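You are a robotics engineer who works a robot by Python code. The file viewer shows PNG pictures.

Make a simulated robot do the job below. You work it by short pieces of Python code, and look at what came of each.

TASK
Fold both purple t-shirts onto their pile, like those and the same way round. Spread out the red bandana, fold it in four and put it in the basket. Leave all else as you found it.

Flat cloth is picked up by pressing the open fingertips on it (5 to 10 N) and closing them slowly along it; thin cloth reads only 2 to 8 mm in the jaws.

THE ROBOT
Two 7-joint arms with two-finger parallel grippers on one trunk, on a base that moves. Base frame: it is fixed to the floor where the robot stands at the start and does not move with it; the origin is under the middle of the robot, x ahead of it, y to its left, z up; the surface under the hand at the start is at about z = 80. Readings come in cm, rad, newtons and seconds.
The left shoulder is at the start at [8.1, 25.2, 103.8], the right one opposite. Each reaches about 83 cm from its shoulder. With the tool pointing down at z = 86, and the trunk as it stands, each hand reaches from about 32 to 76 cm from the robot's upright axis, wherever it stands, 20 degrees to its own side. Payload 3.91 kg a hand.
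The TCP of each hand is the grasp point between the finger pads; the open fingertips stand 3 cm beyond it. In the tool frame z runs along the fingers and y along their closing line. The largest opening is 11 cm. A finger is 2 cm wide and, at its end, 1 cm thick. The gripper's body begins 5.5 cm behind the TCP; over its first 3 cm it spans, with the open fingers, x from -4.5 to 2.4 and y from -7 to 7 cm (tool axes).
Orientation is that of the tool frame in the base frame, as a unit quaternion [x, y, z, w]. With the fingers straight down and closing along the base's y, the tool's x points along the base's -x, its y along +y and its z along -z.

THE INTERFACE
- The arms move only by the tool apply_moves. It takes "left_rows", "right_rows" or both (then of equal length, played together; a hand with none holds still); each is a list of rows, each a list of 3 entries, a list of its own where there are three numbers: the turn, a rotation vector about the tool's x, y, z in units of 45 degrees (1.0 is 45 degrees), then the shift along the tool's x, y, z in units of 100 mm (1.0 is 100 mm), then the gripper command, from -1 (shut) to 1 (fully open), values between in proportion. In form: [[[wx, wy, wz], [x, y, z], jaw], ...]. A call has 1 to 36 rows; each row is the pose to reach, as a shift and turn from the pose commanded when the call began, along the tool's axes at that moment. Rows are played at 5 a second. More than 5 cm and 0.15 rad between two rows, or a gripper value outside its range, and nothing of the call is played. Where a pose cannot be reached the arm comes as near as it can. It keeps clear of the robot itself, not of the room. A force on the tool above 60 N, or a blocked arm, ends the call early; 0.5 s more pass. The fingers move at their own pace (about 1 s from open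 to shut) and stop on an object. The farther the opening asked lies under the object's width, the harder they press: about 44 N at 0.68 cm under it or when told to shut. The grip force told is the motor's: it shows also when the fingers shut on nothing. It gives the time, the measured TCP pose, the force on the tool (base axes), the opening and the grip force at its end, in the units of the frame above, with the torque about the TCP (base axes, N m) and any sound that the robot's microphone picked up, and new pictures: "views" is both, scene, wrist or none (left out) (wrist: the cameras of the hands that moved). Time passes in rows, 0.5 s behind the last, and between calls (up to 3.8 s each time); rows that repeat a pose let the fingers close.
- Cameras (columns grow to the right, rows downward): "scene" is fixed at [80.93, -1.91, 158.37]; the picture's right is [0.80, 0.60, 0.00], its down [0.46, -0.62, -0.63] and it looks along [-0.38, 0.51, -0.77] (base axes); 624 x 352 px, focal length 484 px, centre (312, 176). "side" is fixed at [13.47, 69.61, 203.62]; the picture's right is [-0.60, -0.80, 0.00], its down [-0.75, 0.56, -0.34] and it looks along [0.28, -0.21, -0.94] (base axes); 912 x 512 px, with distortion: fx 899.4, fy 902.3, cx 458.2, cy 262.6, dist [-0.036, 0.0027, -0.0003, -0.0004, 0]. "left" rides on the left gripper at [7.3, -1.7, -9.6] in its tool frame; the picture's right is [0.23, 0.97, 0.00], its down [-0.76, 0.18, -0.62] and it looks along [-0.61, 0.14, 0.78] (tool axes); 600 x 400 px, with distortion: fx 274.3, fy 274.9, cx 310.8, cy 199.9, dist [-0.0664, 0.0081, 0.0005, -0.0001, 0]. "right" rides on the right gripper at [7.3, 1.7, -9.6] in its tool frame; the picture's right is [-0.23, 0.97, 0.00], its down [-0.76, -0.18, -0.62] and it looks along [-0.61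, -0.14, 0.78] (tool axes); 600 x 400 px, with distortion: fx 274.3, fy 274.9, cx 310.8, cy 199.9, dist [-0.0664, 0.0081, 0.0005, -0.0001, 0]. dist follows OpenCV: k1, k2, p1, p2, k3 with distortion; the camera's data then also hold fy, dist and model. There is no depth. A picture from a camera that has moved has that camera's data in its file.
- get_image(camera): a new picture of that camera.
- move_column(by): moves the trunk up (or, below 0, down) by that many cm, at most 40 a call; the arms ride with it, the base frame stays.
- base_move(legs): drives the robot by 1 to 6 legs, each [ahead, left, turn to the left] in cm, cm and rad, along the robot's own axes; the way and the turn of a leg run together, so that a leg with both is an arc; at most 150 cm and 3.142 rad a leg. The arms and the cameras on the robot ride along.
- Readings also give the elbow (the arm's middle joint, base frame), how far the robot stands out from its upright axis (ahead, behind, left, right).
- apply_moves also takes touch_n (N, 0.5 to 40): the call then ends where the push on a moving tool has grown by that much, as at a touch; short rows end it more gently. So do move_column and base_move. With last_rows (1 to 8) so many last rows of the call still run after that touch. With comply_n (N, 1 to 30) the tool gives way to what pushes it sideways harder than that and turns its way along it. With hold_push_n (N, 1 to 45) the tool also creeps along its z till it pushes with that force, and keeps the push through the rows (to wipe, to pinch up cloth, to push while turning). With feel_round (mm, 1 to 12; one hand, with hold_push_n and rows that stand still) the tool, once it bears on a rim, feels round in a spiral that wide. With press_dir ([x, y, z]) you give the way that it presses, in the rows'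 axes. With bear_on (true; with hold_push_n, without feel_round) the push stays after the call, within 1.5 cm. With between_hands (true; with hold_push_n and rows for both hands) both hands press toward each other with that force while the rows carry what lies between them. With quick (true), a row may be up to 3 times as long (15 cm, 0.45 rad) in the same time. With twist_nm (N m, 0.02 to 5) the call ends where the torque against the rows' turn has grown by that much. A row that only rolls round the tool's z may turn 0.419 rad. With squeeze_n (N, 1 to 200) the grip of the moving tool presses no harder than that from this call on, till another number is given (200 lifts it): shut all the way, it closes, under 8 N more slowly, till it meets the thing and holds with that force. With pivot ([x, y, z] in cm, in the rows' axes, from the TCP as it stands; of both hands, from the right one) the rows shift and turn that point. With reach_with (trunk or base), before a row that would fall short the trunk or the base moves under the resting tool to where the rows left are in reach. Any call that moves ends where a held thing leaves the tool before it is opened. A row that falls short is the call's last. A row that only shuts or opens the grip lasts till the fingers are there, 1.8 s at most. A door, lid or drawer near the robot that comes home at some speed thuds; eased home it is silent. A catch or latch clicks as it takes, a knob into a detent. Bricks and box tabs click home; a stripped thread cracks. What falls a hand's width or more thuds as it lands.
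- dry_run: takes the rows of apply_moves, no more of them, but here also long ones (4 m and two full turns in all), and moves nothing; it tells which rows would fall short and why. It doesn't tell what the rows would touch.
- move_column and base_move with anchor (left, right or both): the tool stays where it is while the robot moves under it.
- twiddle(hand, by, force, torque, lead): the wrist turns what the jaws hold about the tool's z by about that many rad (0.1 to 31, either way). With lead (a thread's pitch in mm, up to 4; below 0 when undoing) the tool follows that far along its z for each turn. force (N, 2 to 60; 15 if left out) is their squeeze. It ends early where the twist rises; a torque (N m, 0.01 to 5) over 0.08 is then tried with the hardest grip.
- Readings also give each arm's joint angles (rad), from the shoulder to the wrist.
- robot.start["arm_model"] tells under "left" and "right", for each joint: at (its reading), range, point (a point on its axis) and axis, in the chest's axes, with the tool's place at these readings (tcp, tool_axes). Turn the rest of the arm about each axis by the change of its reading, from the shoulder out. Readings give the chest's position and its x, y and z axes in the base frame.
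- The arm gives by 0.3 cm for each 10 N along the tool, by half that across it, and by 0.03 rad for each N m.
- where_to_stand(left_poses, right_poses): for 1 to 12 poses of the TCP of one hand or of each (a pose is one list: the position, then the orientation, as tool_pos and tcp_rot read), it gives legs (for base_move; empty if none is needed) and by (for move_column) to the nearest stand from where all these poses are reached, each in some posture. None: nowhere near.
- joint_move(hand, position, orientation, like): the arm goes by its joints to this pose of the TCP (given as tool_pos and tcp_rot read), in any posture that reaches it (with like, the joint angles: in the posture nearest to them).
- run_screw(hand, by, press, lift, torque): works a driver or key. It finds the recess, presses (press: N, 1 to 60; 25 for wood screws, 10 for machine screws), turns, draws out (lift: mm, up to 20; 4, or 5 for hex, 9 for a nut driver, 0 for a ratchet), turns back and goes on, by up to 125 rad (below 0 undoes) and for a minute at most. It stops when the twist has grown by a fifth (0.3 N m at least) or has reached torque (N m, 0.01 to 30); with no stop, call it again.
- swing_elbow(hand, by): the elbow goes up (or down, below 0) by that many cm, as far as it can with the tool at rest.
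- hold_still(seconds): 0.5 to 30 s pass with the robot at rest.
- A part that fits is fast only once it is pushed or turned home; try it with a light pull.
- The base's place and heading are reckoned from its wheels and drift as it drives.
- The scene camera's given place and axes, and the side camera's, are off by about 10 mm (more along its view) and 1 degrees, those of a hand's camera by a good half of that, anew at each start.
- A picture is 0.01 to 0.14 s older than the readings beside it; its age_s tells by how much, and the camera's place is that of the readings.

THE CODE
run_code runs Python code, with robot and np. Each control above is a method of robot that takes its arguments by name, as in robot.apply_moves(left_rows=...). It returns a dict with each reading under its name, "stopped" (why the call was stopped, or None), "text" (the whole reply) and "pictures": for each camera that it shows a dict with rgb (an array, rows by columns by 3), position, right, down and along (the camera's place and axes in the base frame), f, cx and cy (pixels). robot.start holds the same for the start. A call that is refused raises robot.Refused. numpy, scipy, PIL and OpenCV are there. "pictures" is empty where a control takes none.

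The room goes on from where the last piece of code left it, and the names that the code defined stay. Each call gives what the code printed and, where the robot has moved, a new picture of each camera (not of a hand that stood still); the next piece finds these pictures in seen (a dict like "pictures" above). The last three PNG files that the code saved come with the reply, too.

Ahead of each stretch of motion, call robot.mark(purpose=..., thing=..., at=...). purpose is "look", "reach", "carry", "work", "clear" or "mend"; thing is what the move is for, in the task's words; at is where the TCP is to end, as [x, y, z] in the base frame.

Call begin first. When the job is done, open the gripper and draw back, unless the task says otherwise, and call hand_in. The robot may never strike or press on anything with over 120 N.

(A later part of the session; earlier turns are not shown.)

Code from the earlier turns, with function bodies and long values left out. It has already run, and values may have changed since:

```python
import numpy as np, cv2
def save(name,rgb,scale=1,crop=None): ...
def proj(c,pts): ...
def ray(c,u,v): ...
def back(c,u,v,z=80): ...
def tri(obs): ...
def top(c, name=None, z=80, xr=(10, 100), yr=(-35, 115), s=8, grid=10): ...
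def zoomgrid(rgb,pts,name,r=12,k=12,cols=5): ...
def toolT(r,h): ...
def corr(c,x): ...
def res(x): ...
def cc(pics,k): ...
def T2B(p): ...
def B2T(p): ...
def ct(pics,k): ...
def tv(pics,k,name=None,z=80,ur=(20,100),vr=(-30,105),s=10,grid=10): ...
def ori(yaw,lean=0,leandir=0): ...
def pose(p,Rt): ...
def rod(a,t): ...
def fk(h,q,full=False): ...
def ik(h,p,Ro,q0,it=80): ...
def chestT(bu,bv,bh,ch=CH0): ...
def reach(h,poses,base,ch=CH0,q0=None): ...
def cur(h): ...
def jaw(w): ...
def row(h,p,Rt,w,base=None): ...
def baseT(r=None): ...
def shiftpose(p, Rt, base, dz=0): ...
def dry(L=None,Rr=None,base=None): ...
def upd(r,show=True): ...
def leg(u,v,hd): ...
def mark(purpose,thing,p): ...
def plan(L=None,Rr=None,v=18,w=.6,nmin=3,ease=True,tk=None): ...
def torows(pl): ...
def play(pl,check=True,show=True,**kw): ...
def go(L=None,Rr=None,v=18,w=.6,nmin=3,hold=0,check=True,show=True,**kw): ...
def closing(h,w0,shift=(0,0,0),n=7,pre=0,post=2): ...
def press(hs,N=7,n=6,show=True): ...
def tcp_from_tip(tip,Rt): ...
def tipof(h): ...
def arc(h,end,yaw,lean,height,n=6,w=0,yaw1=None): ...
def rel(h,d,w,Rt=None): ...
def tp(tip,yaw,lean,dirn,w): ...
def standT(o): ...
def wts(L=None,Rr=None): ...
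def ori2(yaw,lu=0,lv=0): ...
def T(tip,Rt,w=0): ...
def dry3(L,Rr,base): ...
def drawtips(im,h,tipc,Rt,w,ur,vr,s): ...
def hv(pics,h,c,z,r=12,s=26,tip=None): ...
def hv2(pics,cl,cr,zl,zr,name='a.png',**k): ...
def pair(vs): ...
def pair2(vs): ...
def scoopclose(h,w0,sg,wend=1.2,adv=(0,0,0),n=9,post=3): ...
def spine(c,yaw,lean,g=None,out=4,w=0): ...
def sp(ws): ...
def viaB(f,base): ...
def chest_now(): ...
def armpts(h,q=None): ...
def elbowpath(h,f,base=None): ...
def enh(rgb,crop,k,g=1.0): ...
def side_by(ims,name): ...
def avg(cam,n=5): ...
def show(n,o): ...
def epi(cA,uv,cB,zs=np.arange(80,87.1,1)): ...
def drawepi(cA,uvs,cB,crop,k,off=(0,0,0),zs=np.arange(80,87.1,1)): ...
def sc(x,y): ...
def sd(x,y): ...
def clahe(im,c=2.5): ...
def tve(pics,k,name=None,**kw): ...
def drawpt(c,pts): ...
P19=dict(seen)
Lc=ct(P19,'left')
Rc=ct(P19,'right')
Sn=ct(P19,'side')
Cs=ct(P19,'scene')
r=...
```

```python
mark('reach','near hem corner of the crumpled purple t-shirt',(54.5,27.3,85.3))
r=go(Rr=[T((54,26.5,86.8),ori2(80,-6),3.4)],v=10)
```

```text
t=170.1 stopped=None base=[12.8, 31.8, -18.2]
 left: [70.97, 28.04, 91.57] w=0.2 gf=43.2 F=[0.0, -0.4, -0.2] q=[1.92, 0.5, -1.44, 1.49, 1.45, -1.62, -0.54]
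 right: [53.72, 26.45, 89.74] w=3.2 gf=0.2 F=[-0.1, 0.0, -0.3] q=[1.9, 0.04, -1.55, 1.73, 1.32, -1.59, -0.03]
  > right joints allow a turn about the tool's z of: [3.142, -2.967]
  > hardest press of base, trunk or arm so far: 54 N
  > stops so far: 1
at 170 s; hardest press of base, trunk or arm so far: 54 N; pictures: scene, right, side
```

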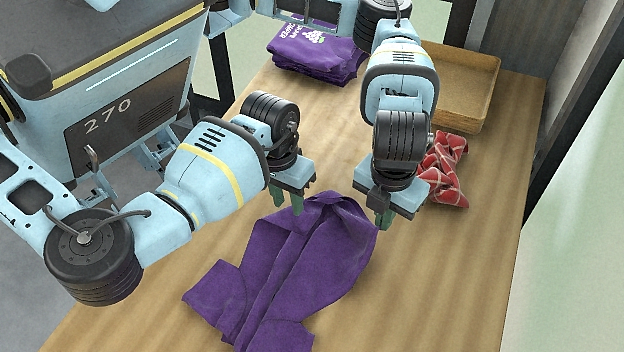

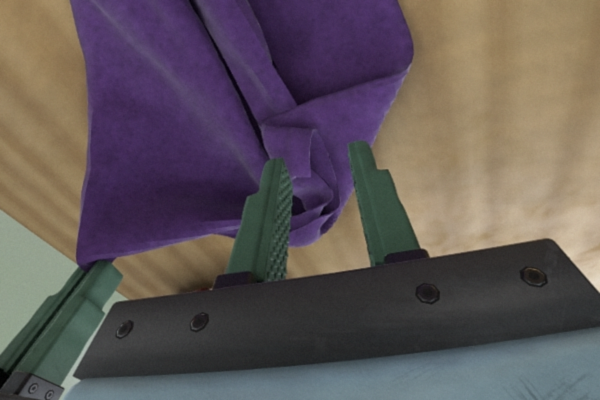

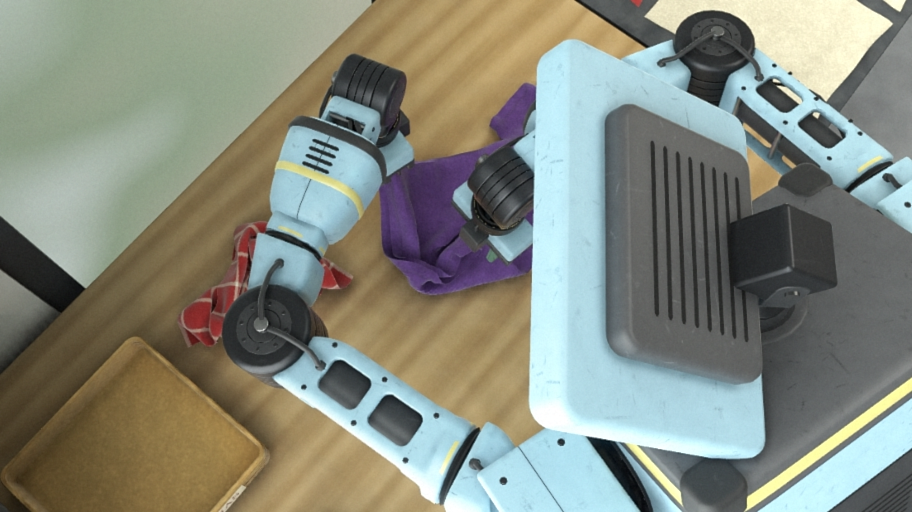

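```python
P20=dict(seen);P20['right']=avg('right',4);P20['left']=avg('left',3)
side_by([enh(P20['right']['rgb'],(230,80,380,250),6),enh(P20['left']['rgb'],(40,40,180,190),5)],'a.png')
Rc=ct(P20,'right');Lc=ct(P20,'left')
show('corner',[(Rc,316,129),(Lc,86,155)]);show('fold',[(Rc,261,125),(Lc,141,158)])
print([back(Rc,316,129,z).round(1).tolist() for z in(82,83,84)])
```

```text
corner [54.3 26.2 83. ] [0. 0.]
fold [57.9 25.1 82. ] [0.09 0.09]
[[54.6, 26.6, 82.0], [54.3, 26.2, 83.0], [54.1, 25.8, 84.0]]
at 170 s; hardest press of base, trunk or arm so far: 54 N; pictures: a.png
```

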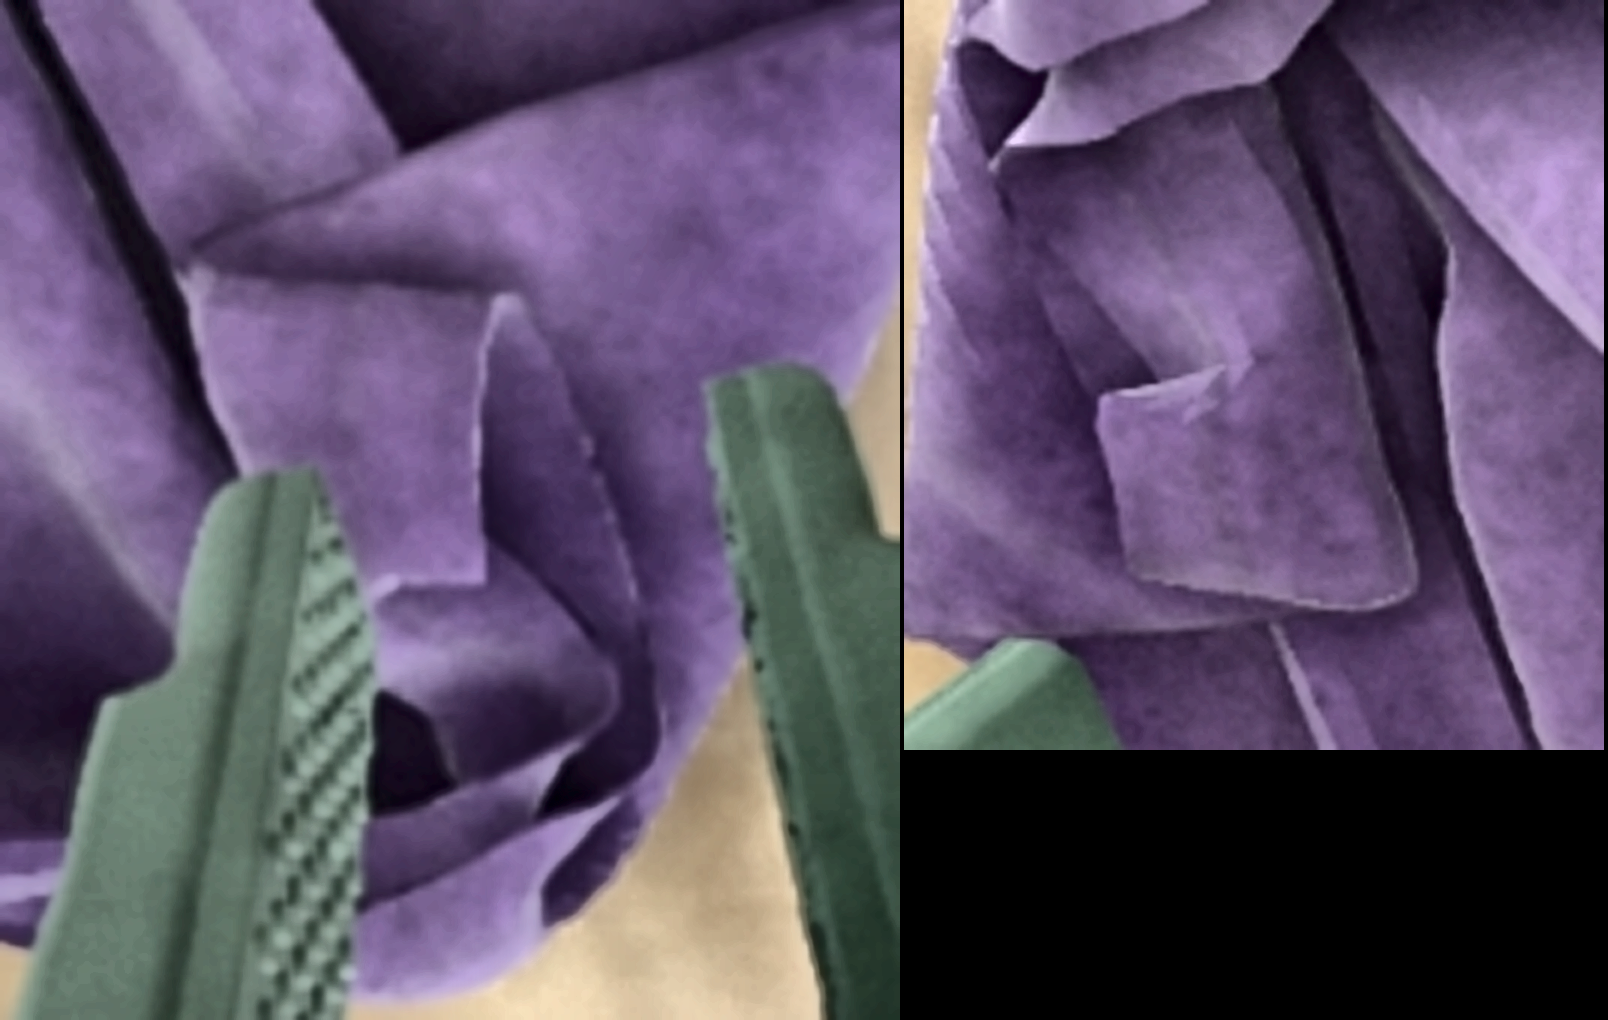

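```python
r=go(Rr=[T((54.6,26.6,85),ori2(82,-5),3.4),T((54.7,26.7,81.8),ori2(82,-5),3.4)],v=6,hold=1)
```

```text
t=171.8 stopped=None base=[12.8, 31.8, -18.2]
 left: [70.97, 28.05, 91.57] w=0.2 gf=42.5 F=[-0.2, -0.3, 0.0] q=[1.95, 0.51, -1.48, 1.49, 1.47, -1.61, -0.54]
 right: [54.37, 26.75, 84.77] w=3.2 gf=0.0 F=[0.2, -0.1, 0.1] q=[1.84, 0.02, -1.63, 1.65, 1.27, -1.51, -0.1]
  > right joints allow a turn about the tool's z of: [3.316, -2.967]
  > hardest press of base, trunk or arm so far: 54 N
  > stops so far: 1
at 172 s; hardest press of base, trunk or arm so far: 54 N; pictures: scene, right, side
```

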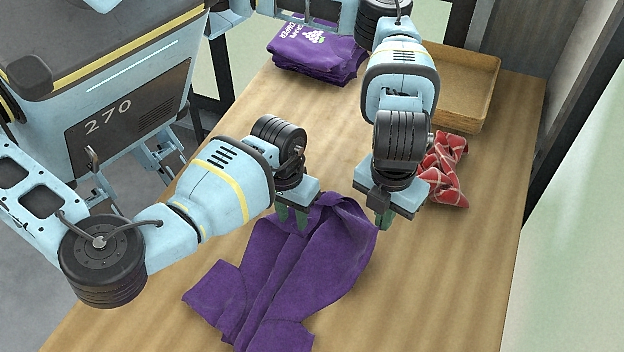

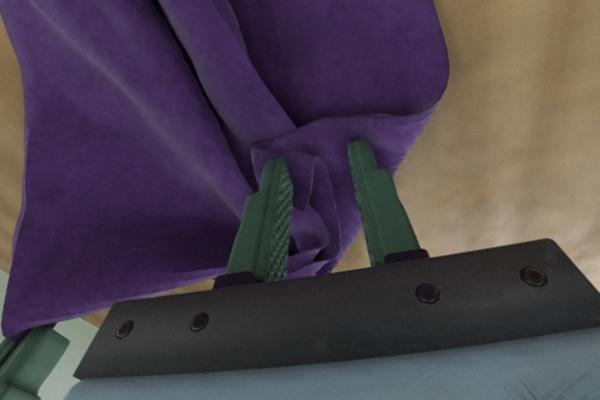

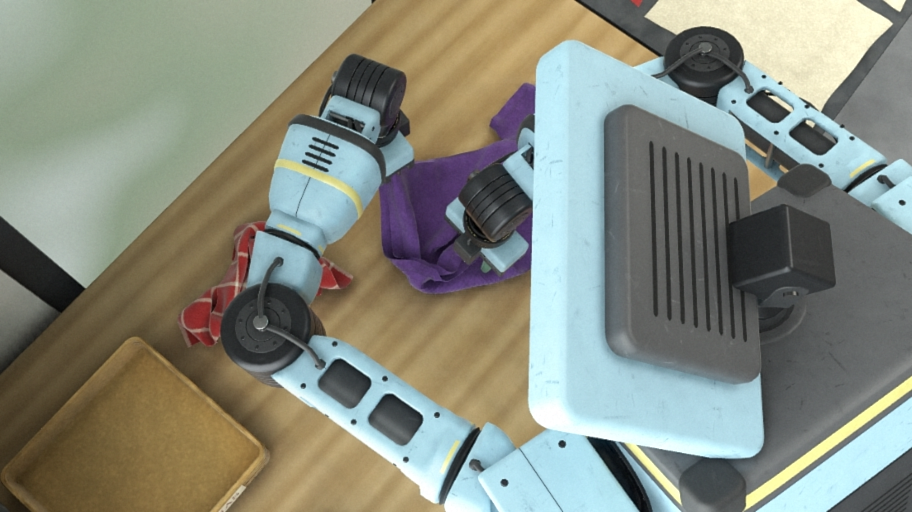

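```python
r=play({'right':closing('right',3.2,(-.5,0,-.45),n=6,post=3)},check=False)
if r['right_gripper_width']>.12:
    mark('work','near hem corner of the crumpled purple t-shirt',(43,30,91))
    r=go(Rr=[T((53.5,27,85),ori2(75,-5)),T((49,29,88),ori2(45,0))],v=9)
```

```text
t=174.1 stopped=None base=[12.8, 31.8, -18.2]
 left: [70.97, 28.05, 91.57] w=0.2 gf=42.9 F=[-0.1, -0.3, -0.3] q=[1.95, 0.51, -1.48, 1.49, 1.47, -1.61, -0.54]
 right: [53.92, 26.7, 84.38] w=0.23 gf=6.4 F=[0.5, -0.3, 0.4] q=[1.83, 0.02, -1.63, 1.67, 1.26, -1.51, -0.08]
  > right joints allow a turn about the tool's z of: [3.316, -2.967]
  > hardest press of base, trunk or arm so far: 54 N
  > stops so far: 1
t=176.2 stopped=None base=[12.8, 31.8, -18.2]
 left: [70.97, 28.04, 91.57] w=0.2 gf=43.1 F=[-0.2, -0.4, 0.0] q=[1.94, 0.51, -1.48, 1.49, 1.47, -1.6, -0.54]
 right: [49.01, 28.98, 91.03] w=0.23 gf=7.3 F=[0.0, -0.2, -0.2] q=[1.86, -0.03, -1.49, 1.78, 1.4, -1.7, 0.68]
  > right joints allow a turn about the tool's z of: [2.443, -3.665]
  > hardest press of base, trunk or arm so far: 54 N
  > stops so far: 1
at 176 s; hardest press of base, trunk or arm so far: 54 N; pictures: scene, right, side
```

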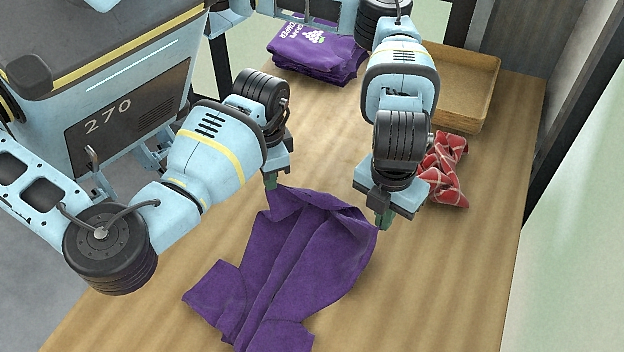

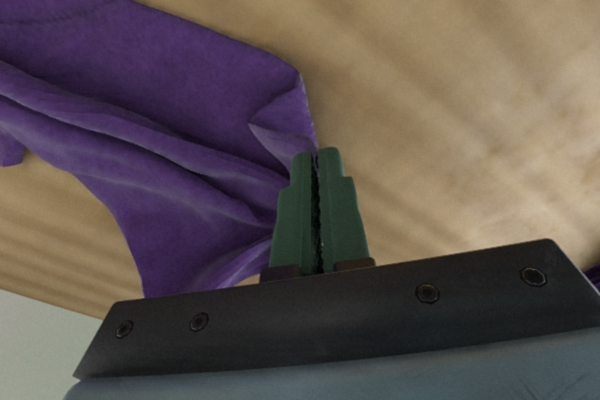

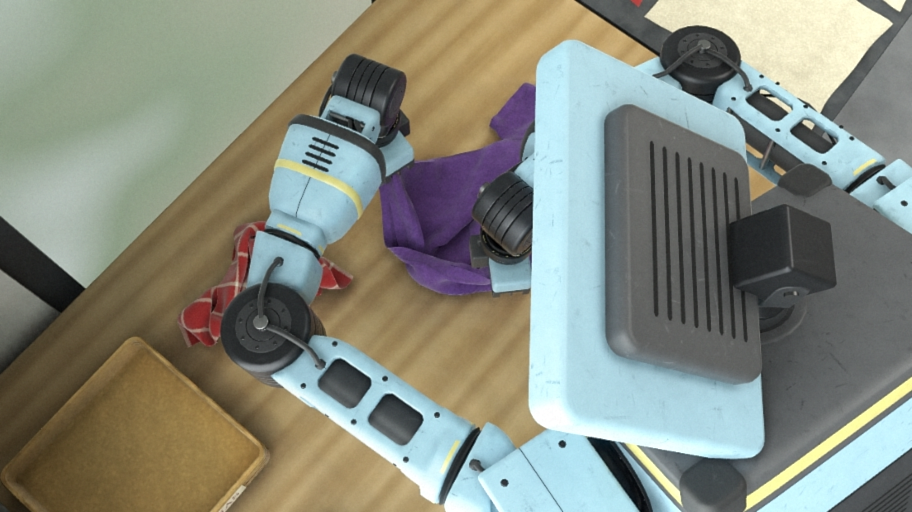

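```python
mark('work','crumpled purple t-shirt',(57,12,116))
L=[T((72.3,28,93),ori2(-95,-8)),T((72.5,22,103),ori2(-92,-18,5)),T((72.5,13,114),ori2(-90,-32,15))]
Rr=[T((42.5,28.5,93.3),ori2(15,3)),T((41.3,22,103.3),ori2(5,0,-5)),T((41.3,13,114.3),ori2(5,-8,-15))]
print(dry3(L,Rr,None))
r=go(L,Rr,v=13)
```

```text
right hand would fall short: row 3 (row 3: the arm would meet the robot's body; short by 12.3 cm and 0.192 rad; another posture of the arm reaches the last pose; with reach_with the robot looks for a place from which the rows are in reach)
DRY: right hand would fall short: row 11, 12, 13, 14, 15, 16 (row 11: the arm would meet the robot's body; short by 1.6 cm and 0.017 rad; another posture of the arm reaches the last pose; with reach_with the robot looks for a place from which the rows are in reach)
Traceback (most recent call last):
  File "code86", line 6, in <module>
    r=go(L,Rr,v=13)
  File "code15", line 46, in go
    return play(pl,check,show,**kw)
  File "code15", line 35, in play
    print('DRY:',d['text']); raise RuntimeError('not in reach')
                             ^^^^^^^^^^^^^^^^^^^^^^^^^^^^^^^^^^
RuntimeError: not in reach
at 176 s; hardest press of base, trunk or arm so far: 54 N; pictures: scene, side
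```

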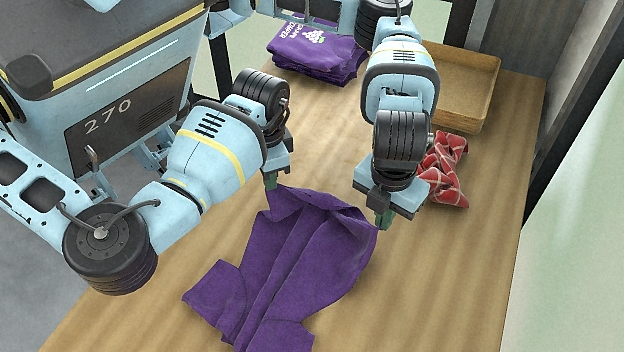

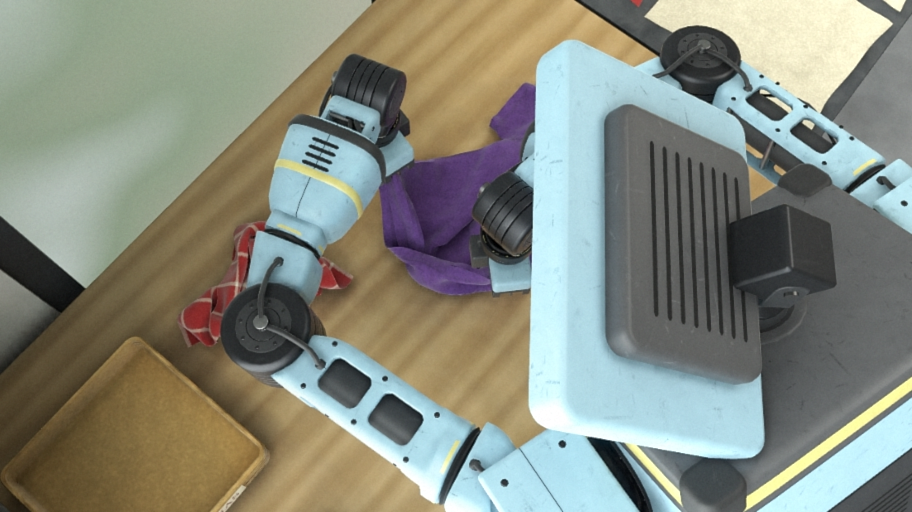

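```python
def drypl(L,Rr,**k):
    pl=plan(L,Rr,**k);N=len(next(iter(pl.values())));idx=sorted(set(np.linspace(0,N-1,min(N,36)).round().astype(int)))
    return robot.dry_run(**torows({h:[f[i] for i in idx] for h,f in pl.items()}))['text'][:260].replace('\n',' | ')
for a,b,c in[((3,-10),(5,-35),(5,-55)),((8,0),(22,-10),(30,-20)),((5,-10),(12,-30),(15,-45))]:
    Rr=[T((42.5,28.5,93.3),ori2(15,*a)),T((41.3,21,103.3),ori2(5,*b)),T((41.3,11,113.3),ori2(5,*c))]
    L=[T((72.3,28,93),ori2(-95,-8)),T((72.5,21,103),ori2(-92,-20,5)),T((72.5,11,113),ori2(-90,-35,15))]
    print(a,b,c,drypl(L,Rr,v=13))
```

```text
(3, -10) (5, -35) (5, -55) every row is in reach
(8, 0) (22, -10) (30, -20) every row is in reach
(5, -10) (12, -30) (15, -45) every row is in reach
at 176 s; hardest press of base, trunk or arm so far: 54 N; pictures: scene, side
```

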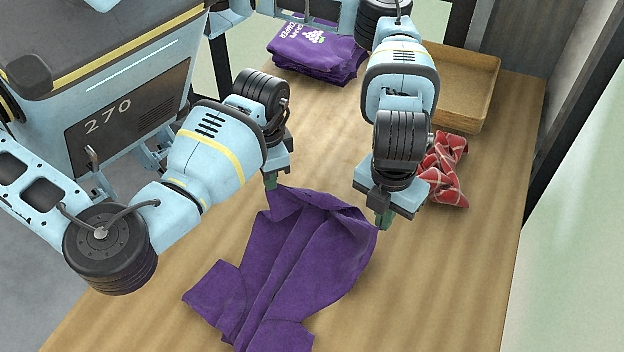

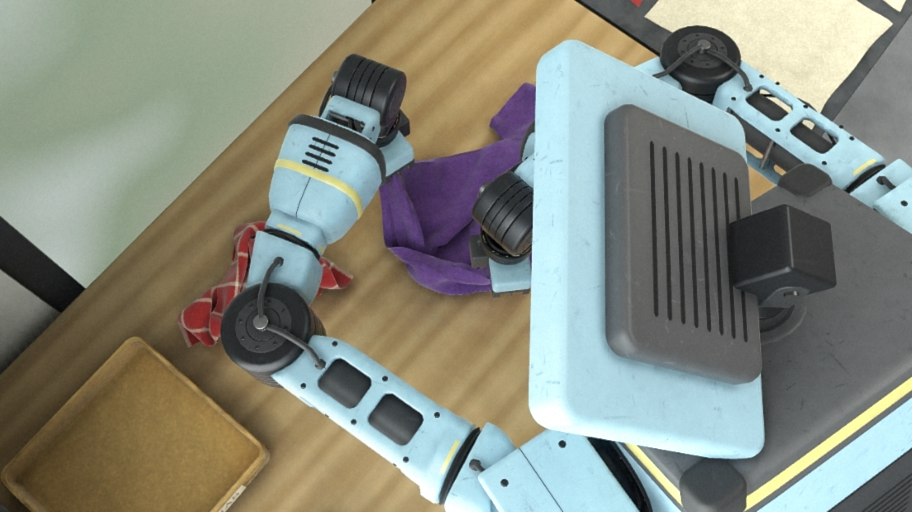

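```python
UL,UR=72.4,41.2
upL=[T((72.2,28,93),ori(-95,10,160)),T((UL,21,104),ori(-92,24,145)),T((UL,10,117),ori(-90,48,135)),T((UL,1,126),ori(-90,63,130)),T((UL,-9.5,126),ori(-90,70,127))]
upR=[T((42.5,28.5,93.3),ori2(15,5,-10)),T((UR,21,104.3),ori2(5,14,-30)),T((UR,10,117.3),ori2(5,15,-48)),T((UR,1,126.3),ori2(5,10,-55)),T((UR,-9.5,126.3),ori2(5,5,-50))]
dnL=[T((UL,-9.5,121.5),ori(-90,66,127)),T((UL,-2,114.5),ori(-90,52,130)),T((UL,12,101),ori(-90,28,135)),T((UL,25,88.5),ori(-90,14,140)),T((UL,32,82.2),ori(-90,14,120))]
dnR=[T((UR,-9.5,121.8),ori2(5,5,-45)),T((UR,-2,114.8),ori2(5,10,-38)),T((UR,12,101.3),ori2(5,12,-20)),T((UR,25,88.8),ori2(5,12,-3)),T((UR,32,82.5),ori2(5,12,0))]
print(drypl(upL,upR,v=13));print(drypl(upL+dnL,upR+dnR,v=13))
print(elbowpath('left',upL+dnL));print(elbowpath('right',upR+dnR))
```

```text
every row is in reach
every row is in reach
[([60.0, 59.0, 112.0], 0.0), ([60.0, 56.0, 116.0], 0.0), ([59.0, 50.0, 120.0], 0.0), ([57.0, 44.0, 122.0], 0.0), ([53.0, 35.0, 122.0], 0.0), ([53.0, 35.0, 120.0], 0.0), ([57.0, 40.0, 118.0], 0.0), ([60.0, 49.0, 113.0], 0.0), ([59.0, 58.0, 108.0], 0.0), ([57.0, 65.0, 105.0], 0.0)]
[([42.0, -5.0, 106.0], 0.0), ([37.0, -14.0, 106.0], 0.0), ([32.0, -20.0, 108.0], 0.0), ([30.0, -22.0, 112.0], 0.0), ([19.0, -26.0, 121.0], 0.0), ([18.0, -26.0, 120.0], 0.0), ([19.0, -26.0, 119.0], 0.0), ([29.0, -21.0, 120.0], 0.0), ([42.0, -6.0, 119.0], 0.0), ([44.0, 3.0, 115.0], 0.0)]
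at 176 s; hardest press of base, trunk or arm so far: 54 N; pictures: scene, side
```

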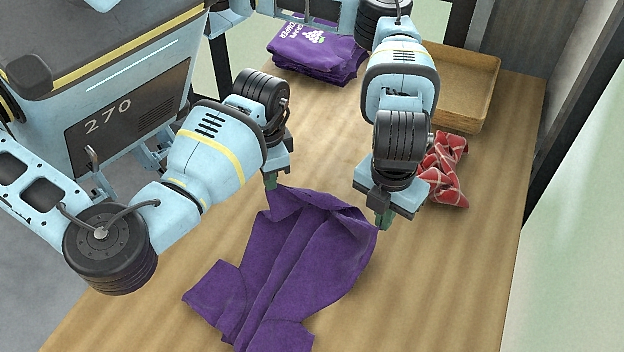

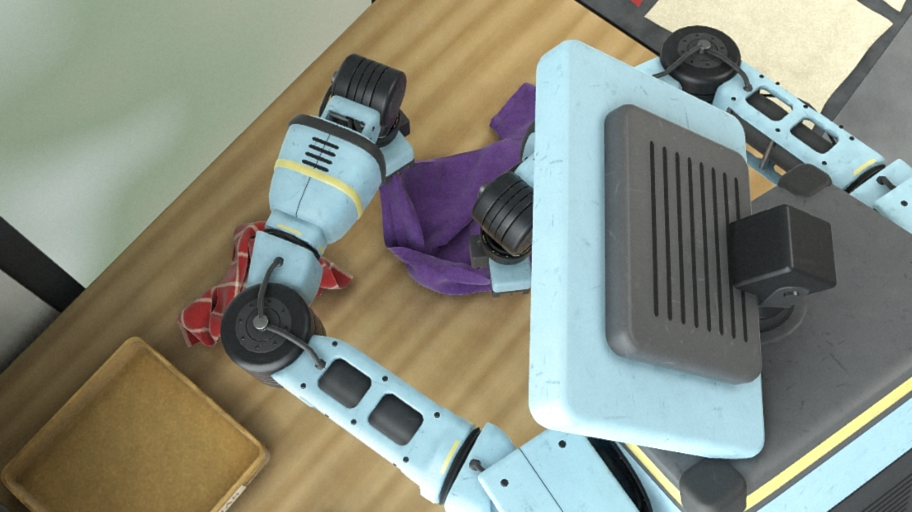

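```python
upR[1]=T((UR+.6,21,104.3),ori2(5,14,-30))
r=go(upL[:2],upR[:2],v=13);print(np.linalg.norm(tipof('left')-tipof('right')))
```

```text
t=178.9 stopped=None base=[12.8, 31.8, -18.2]
 left: [71.4, 21.69, 106.77] w=0.2 gf=42.5 F=[-0.9, -0.5, 0.1] q=[2.11, 0.46, -1.32, 1.62, 1.32, -1.57, -0.16]
 right: [42.48, 19.49, 106.81] w=0.23 gf=7.1 F=[1.0, -0.2, -0.7] q=[1.77, 0.38, -0.94, 2.07, 1.96, -1.69, 1.27]
  > left joints allow a turn about the tool's z of: [2.793, -3.316]
  > right joints allow a turn about the tool's z of: [2.443, -4.363]
  > hardest press of base, trunk or arm so far: 54 N
  > stops so far: 1
30.647528603919646
at 179 s; hardest press of base, trunk or arm so far: 54 N; pictures: scene, right, left, side
```

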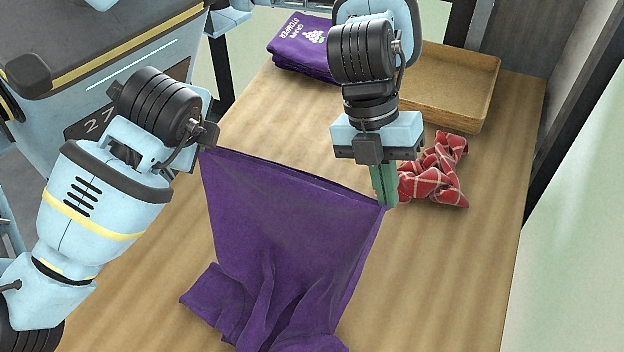

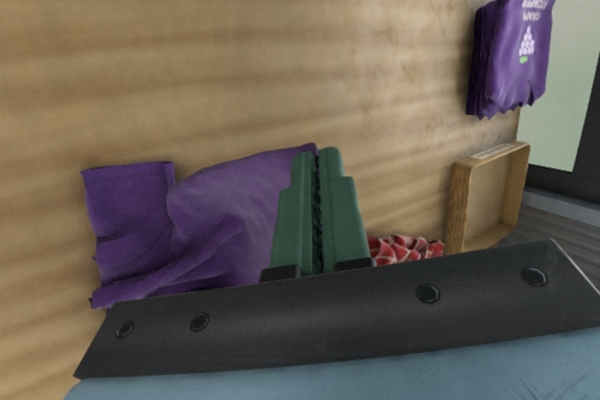

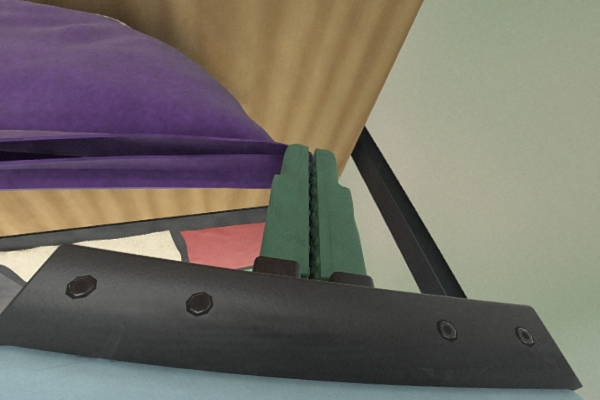

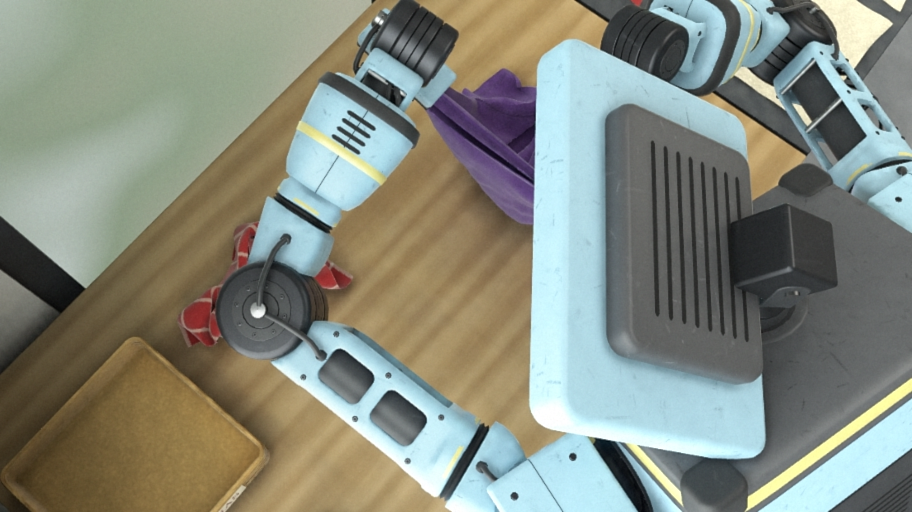

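```python
UR=41.8
upR=[T((UR,10,117.3),ori2(5,15,-48)),T((UR,1,126.8),ori2(5,10,-55)),T((UR,-9.5,126.8),ori2(5,5,-50))]
upL=[T((UL,10,117),ori(-90,48,135)),T((UL,1,126.5),ori(-90,63,130)),T((UL,-9.5,126.5),ori(-90,70,127))]
r=go(upL,upR,v=13);print(np.linalg.norm(tipof('left')-tipof('right')))
```

```text
DRY: left hand would fall short: row 17 (row 17: the arm would meet the robot's body; short by 0.5 cm and 0.0 rad; the last pose is in reach with the trunk moved by 5.0 cm; with reach_with the robot looks for a place from which the rows are in reach)
Traceback (most recent call last):
  File "code90", line 5, in <module>
    r=go(upL,upR,v=13);print(np.linalg.norm(tipof('left')-tipof('right')))
  File "code15", line 46, in go
    return play(pl,check,show,**kw)
  File "code15", line 35, in play
    print('DRY:',d['text']); raise RuntimeError('not in reach')
                             ^^^^^^^^^^^^^^^^^^^^^^^^^^^^^^^^^^
RuntimeError: not in reach
at 180 s; hardest press of base, trunk or arm so far: 54 N; pictures: scene, side
```

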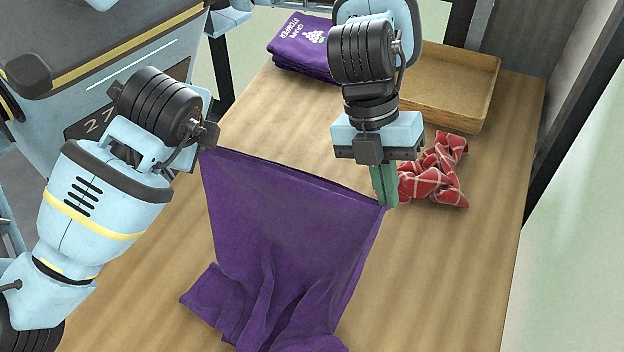

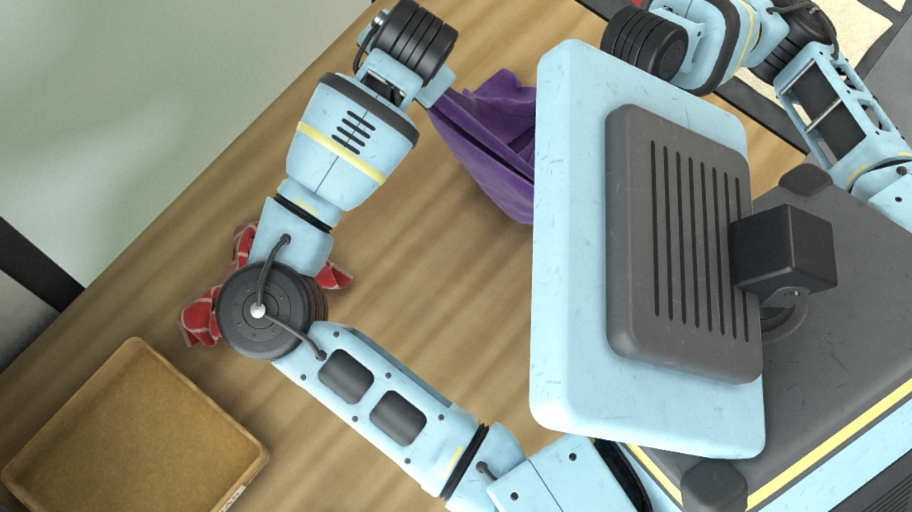

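```python
upL=[T((UL,10,117),ori(-90,48,132)),T((UL,1,126),ori(-90,63,125)),T((UL,-9.3,126),ori(-90,70,121))]
upR=[T((UR,10,117.3),ori2(5,15,-48)),T((UR,1,126.3),ori2(5,10,-55)),T((UR,-9.3,126.3),ori2(5,5,-50))]
r=go(upL,upR,v=13);print(np.linalg.norm(tipof('left')-tipof('right')))
```

```text
t=183.4 stopped=None base=[12.8, 31.8, -18.2]
 left: [71.07, -7.03, 126.87] w=0.2 gf=42.4 F=[-0.4, -1.3, -0.4] q=[2.27, -0.19, -1.14, 0.84, 1.04, -0.85, -0.12]
 right: [42.19, -11.5, 128.29] w=0.23 gf=7.1 F=[0.4, -0.6, -0.5] q=[2.36, 1.0, -1.14, 1.37, 2.63, -2.0, 0.57]
  > left joints allow a turn about the tool's z of: [2.967, -1.571]
  > right joints allow a turn about the tool's z of: [2.618, -3.491]
  > hardest press of base, trunk or arm so far: 54 N
  > stops so far: 1
30.607282015279548
at 183 s; hardest press of base, trunk or arm so far: 54 N; pictures: scene, right, left, side
```

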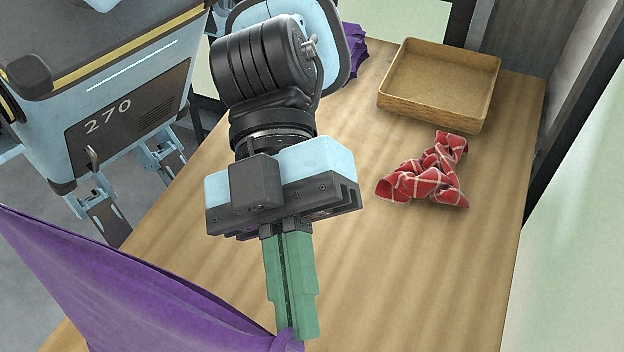

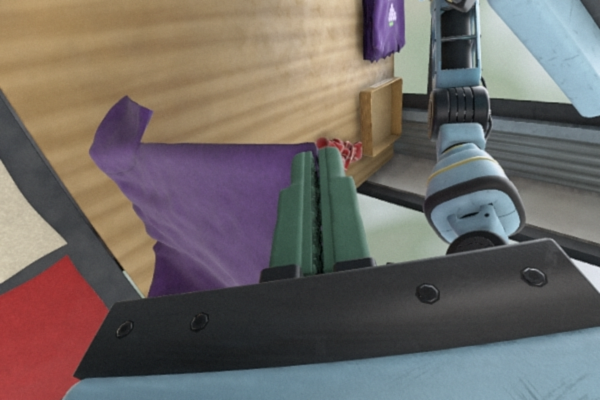

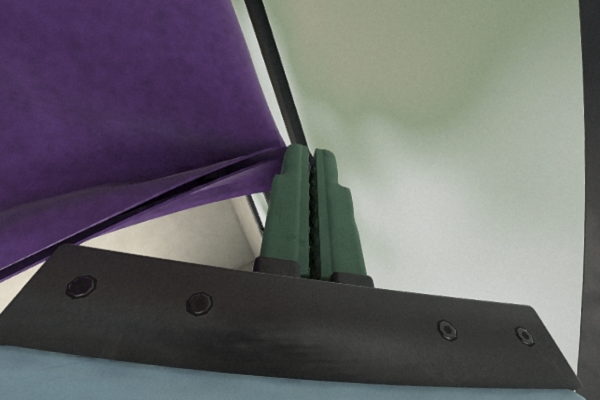

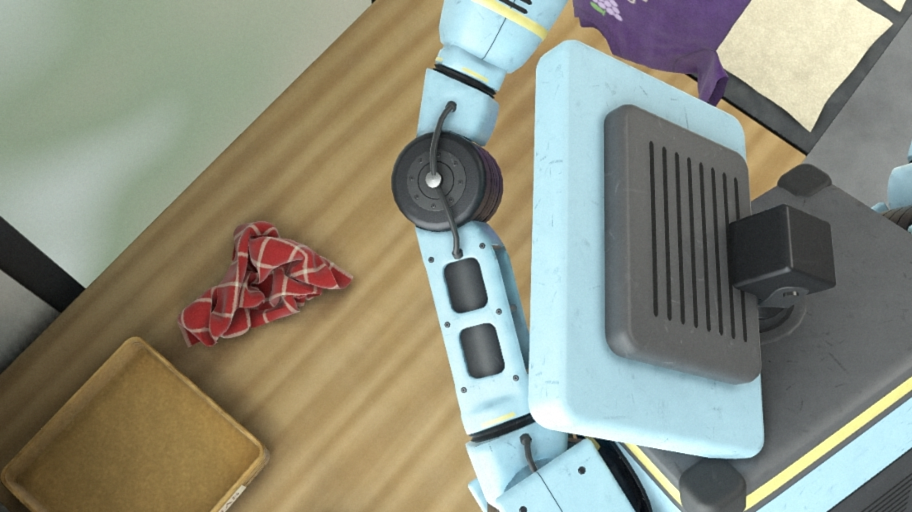

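```python
dnL=[T((UL,-8.8,121.8),ori(-90,66,123)),T((UL,-2,114.8),ori(-90,52,127)),T((UL,12,101),ori(-90,28,135)),T((UL,25,88.3),ori(-90,14,140)),T((UL,31.5,82.6),ori(-90,14,120))]
dnR=[T((UR,-8.8,122.1),ori2(5,5,-45)),T((UR,-2,115.1),ori2(5,10,-38)),T((UR,12,101.3),ori2(5,12,-20)),T((UR,25,88.6),ori2(5,12,-3)),T((UR,31.5,82.9),ori2(5,12,0))]
mark('work','crumpled purple t-shirt',(57,31.5,85.5))
r=go(dnL,dnR,v=14)
```

```text
t=188.9 stopped=None base=[12.8, 31.8, -18.2]
 left: [72.18, 32.2, 85.58] w=0.2 gf=42.2 F=[-0.8, -0.6, 0.2] q=[1.76, 0.73, -1.42, 1.67, 1.3, -1.31, -0.32]
 right: [42.49, 31.35, 85.66] w=0.23 gf=6.6 F=[0.8, -0.3, 0.1] q=[2.0, -0.1, -1.79, 1.78, 1.69, -1.38, 1.46]
  > left joints allow a turn about the tool's z of: [2.618, -3.84]
  > right joints allow a turn about the tool's z of: [1.571, -4.363]
  > hardest press of base, trunk or arm so far: 54 N
  > stops so far: 1
at 189 s; hardest press of base, trunk or arm so far: 54 N; pictures: scene, right, left, side
```

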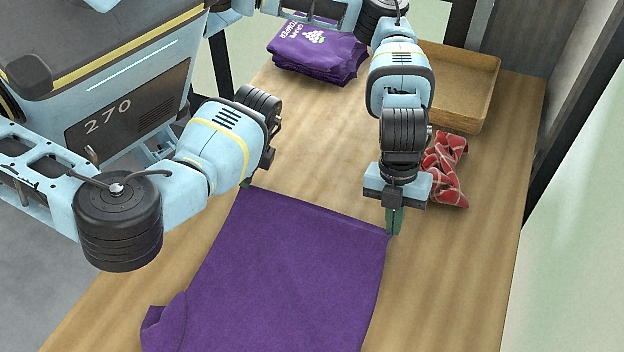

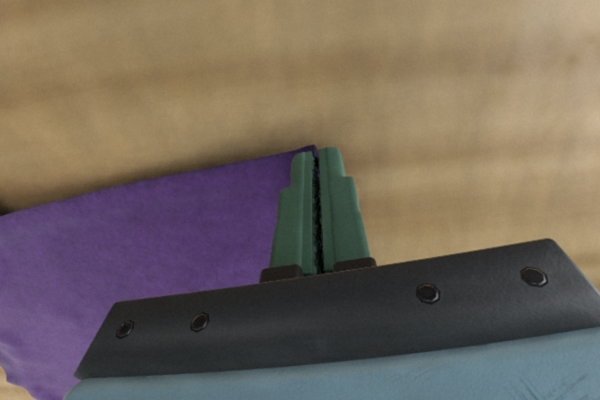

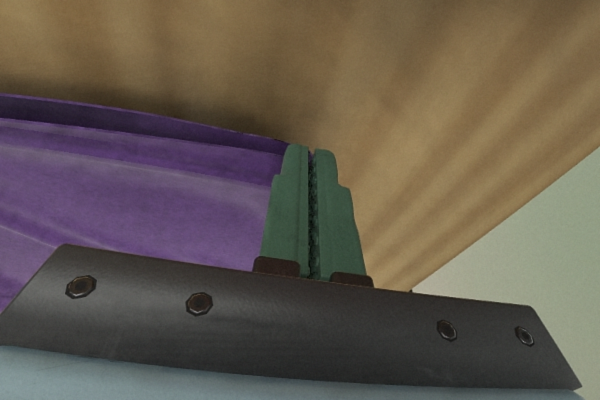

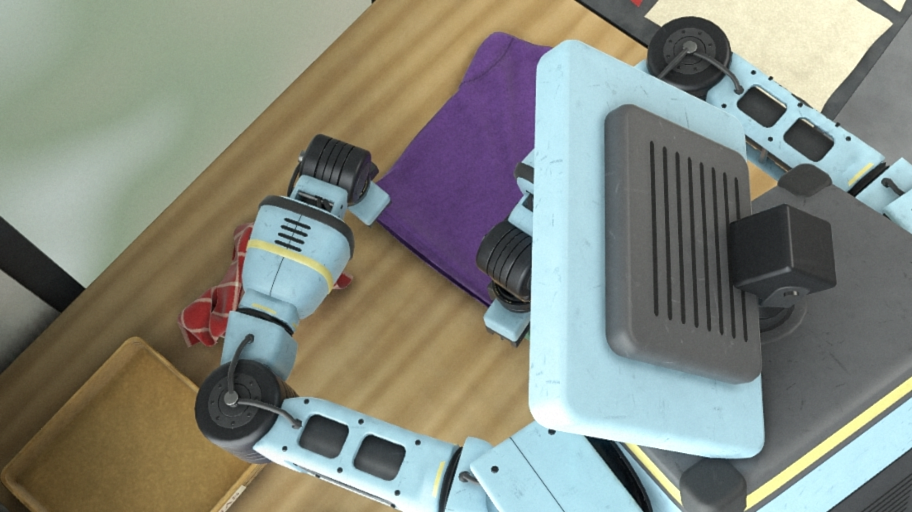

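```python
mark('clear','second purple t-shirt',(57,33,91))
L=[T((UL+.2,32.8,80.9),ori(-90,8,120),0),T((UL+.5,33,80.9),ori(-90,6,120),2.2),T((UL+.5,33,84),ori(-90,4,120),3),T((UL-1,31,91),ori(-90,5,150),3.2)]
Rr=[T((UR-.2,32.8,81.2),ori2(5,10,0),0),T((UR-.3,33.2,81.2),ori2(5,10,0),2.2),T((UR-.3,33.2,84.3),ori2(10,10,0),3),T((UR+1,26,91),ori2(40,5,0),3.2)]
r=go(L,Rr,v=9,show=False)
mark('reach','far sleeve of the second purple t-shirt',(77,-2,86))
r=upd(robot.base_move(legs=[leg(13,12,0)]))
```

```text
t=194.2 stopped=None base=[12.5, 12.1, -0.0]
 left: [68.45, 29.5, 93.92] w=3.0 gf=0.0 F=[-0.3, -0.2, -0.1] q=[1.94, 0.63, -1.41, 1.63, 1.42, -1.61, -0.26]
 right: [43.29, 15.95, 94.02] w=3.04 gf=0.1 F=[0.3, 0.0, 0.1] q=[2.15, 0.08, -1.65, 2.0, 1.72, -1.47, 0.89]
  > hardest press of base, trunk or arm so far: 54 N
  > stops so far: 1
at 194 s; hardest press of base, trunk or arm so far: 54 N; pictures: scene, right, left, side
```

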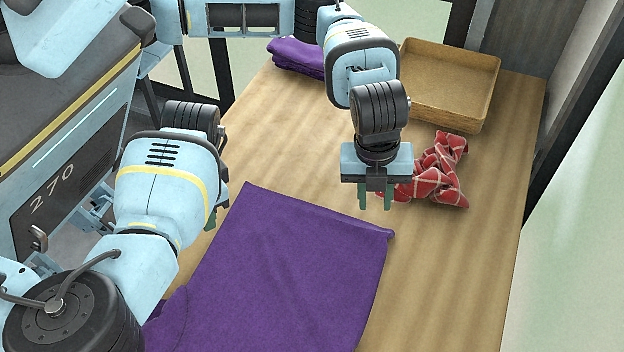

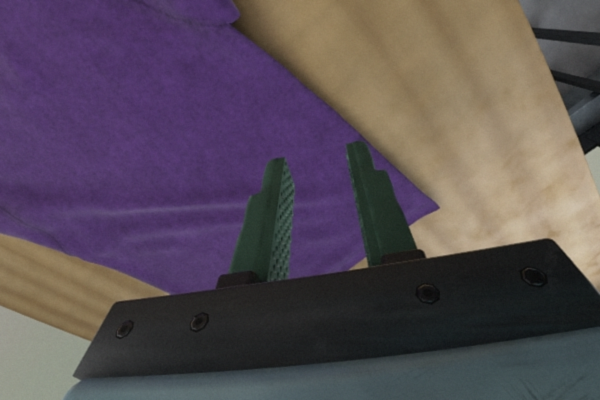

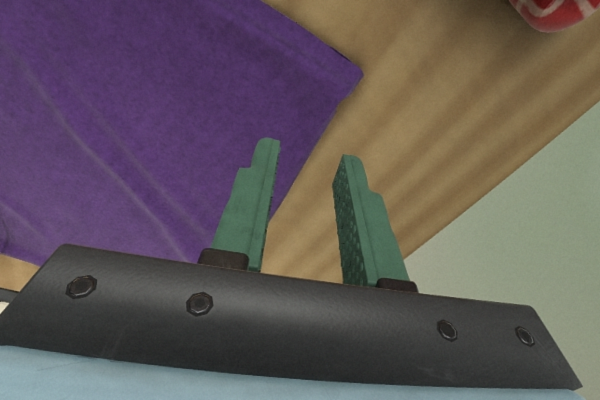

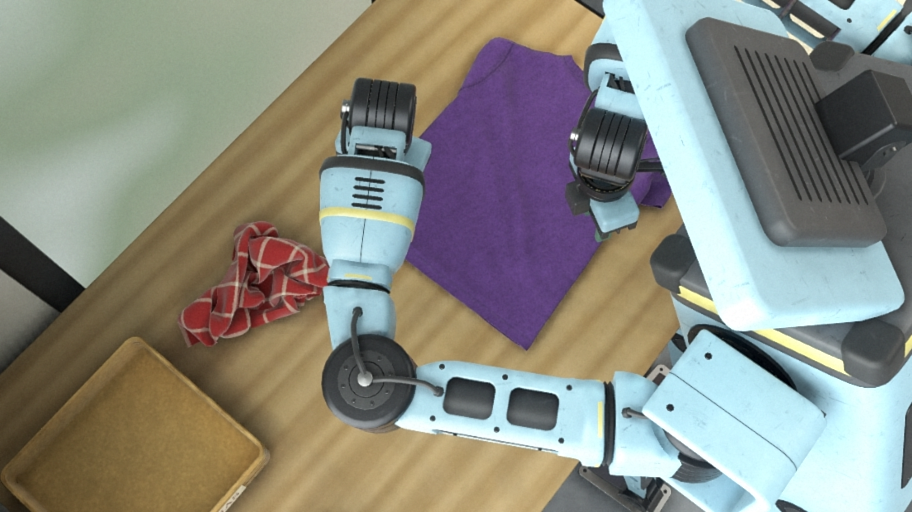

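```python
P21=dict(seen);P21['side']=avg('side',4)
tve(P21,'side','a.png',z=80.3,ur=(28,88),vr=(-20,40),s=17,grid=5)
tve(P21,'scene','b.png',z=80.3,ur=(28,88),vr=(-5,40),s=15,grid=5)
Lc=ct(P21,'left');Rc=ct(P21,'right');Sn=ct(P21,'side');Cs=ct(P21,'scene')
print('near hem corner',back(Rc,440,208,80.4).round(1),back(Sn,527,349,80.2).round(1),'far hem corner',back(Lc,364,73,80.5).round(1),back(Cs,395,231,80.7).round(1))
```

```text
near hem corner [40.8 33.6 80.4] [41.  32.2 80.2] far hem corner [72.5 33.  80.5] [73.5 32.5 80.7]
at 194 s; hardest press of base, trunk or arm so far: 54 N; pictures: a.png, b.png
```

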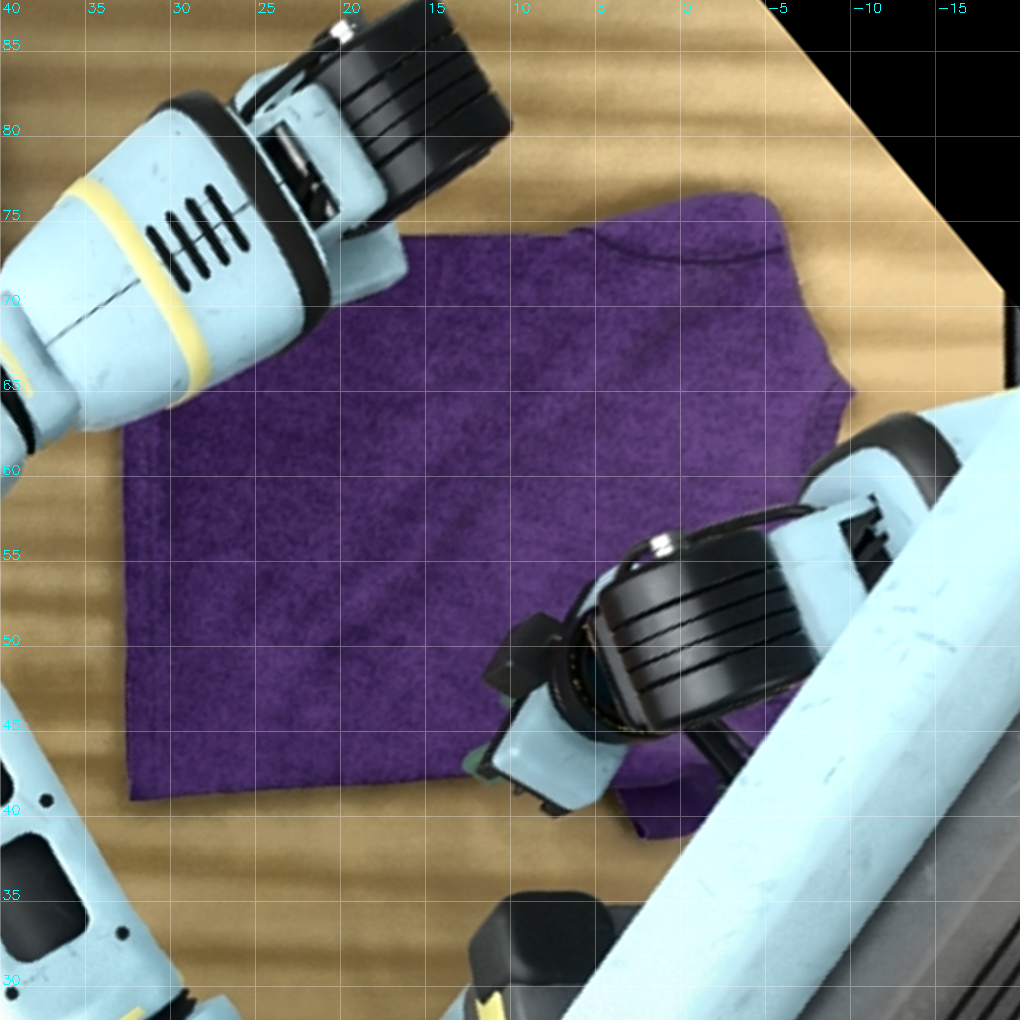

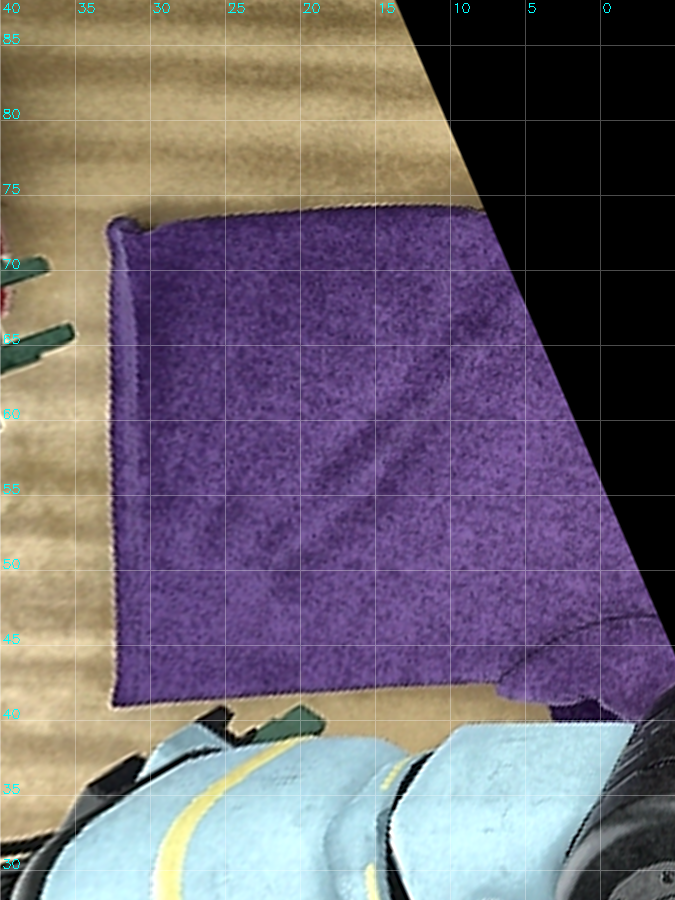

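```python
r=go(L=[T((69,31,88),ori2(-85),3.2),T((70.6,31,85),ori2(-87),3.2)],Rr=[T((60,3,90),ori2(70),3.2),T((74.3,-1,86),ori2(93),3.2)],v=16)
```

```text
t=197.4 stopped=None base=[12.5, 12.1, -0.0]
 left: [70.62, 31.05, 87.98] w=3.0 gf=0.1 F=[0.2, -0.6, -0.2] q=[1.86, 0.57, -1.45, 1.44, 1.41, -1.57, -0.66]
 right: [74.28, -1.08, 89.02] w=3.04 gf=0.1 F=[0.0, -0.3, -0.1] q=[2.03, 0.32, -1.69, 1.15, 1.6, -1.45, -0.8]
  > left joints allow a turn about the tool's z of: [2.269, -3.665]
  > right joints allow a turn about the tool's z of: [3.84, -2.094]
  > hardest press of base, trunk or arm so far: 54 N
  > stops so far: 1
at 197 s; hardest press of base, trunk or arm so far: 54 N; pictures: scene, right, left, side
```

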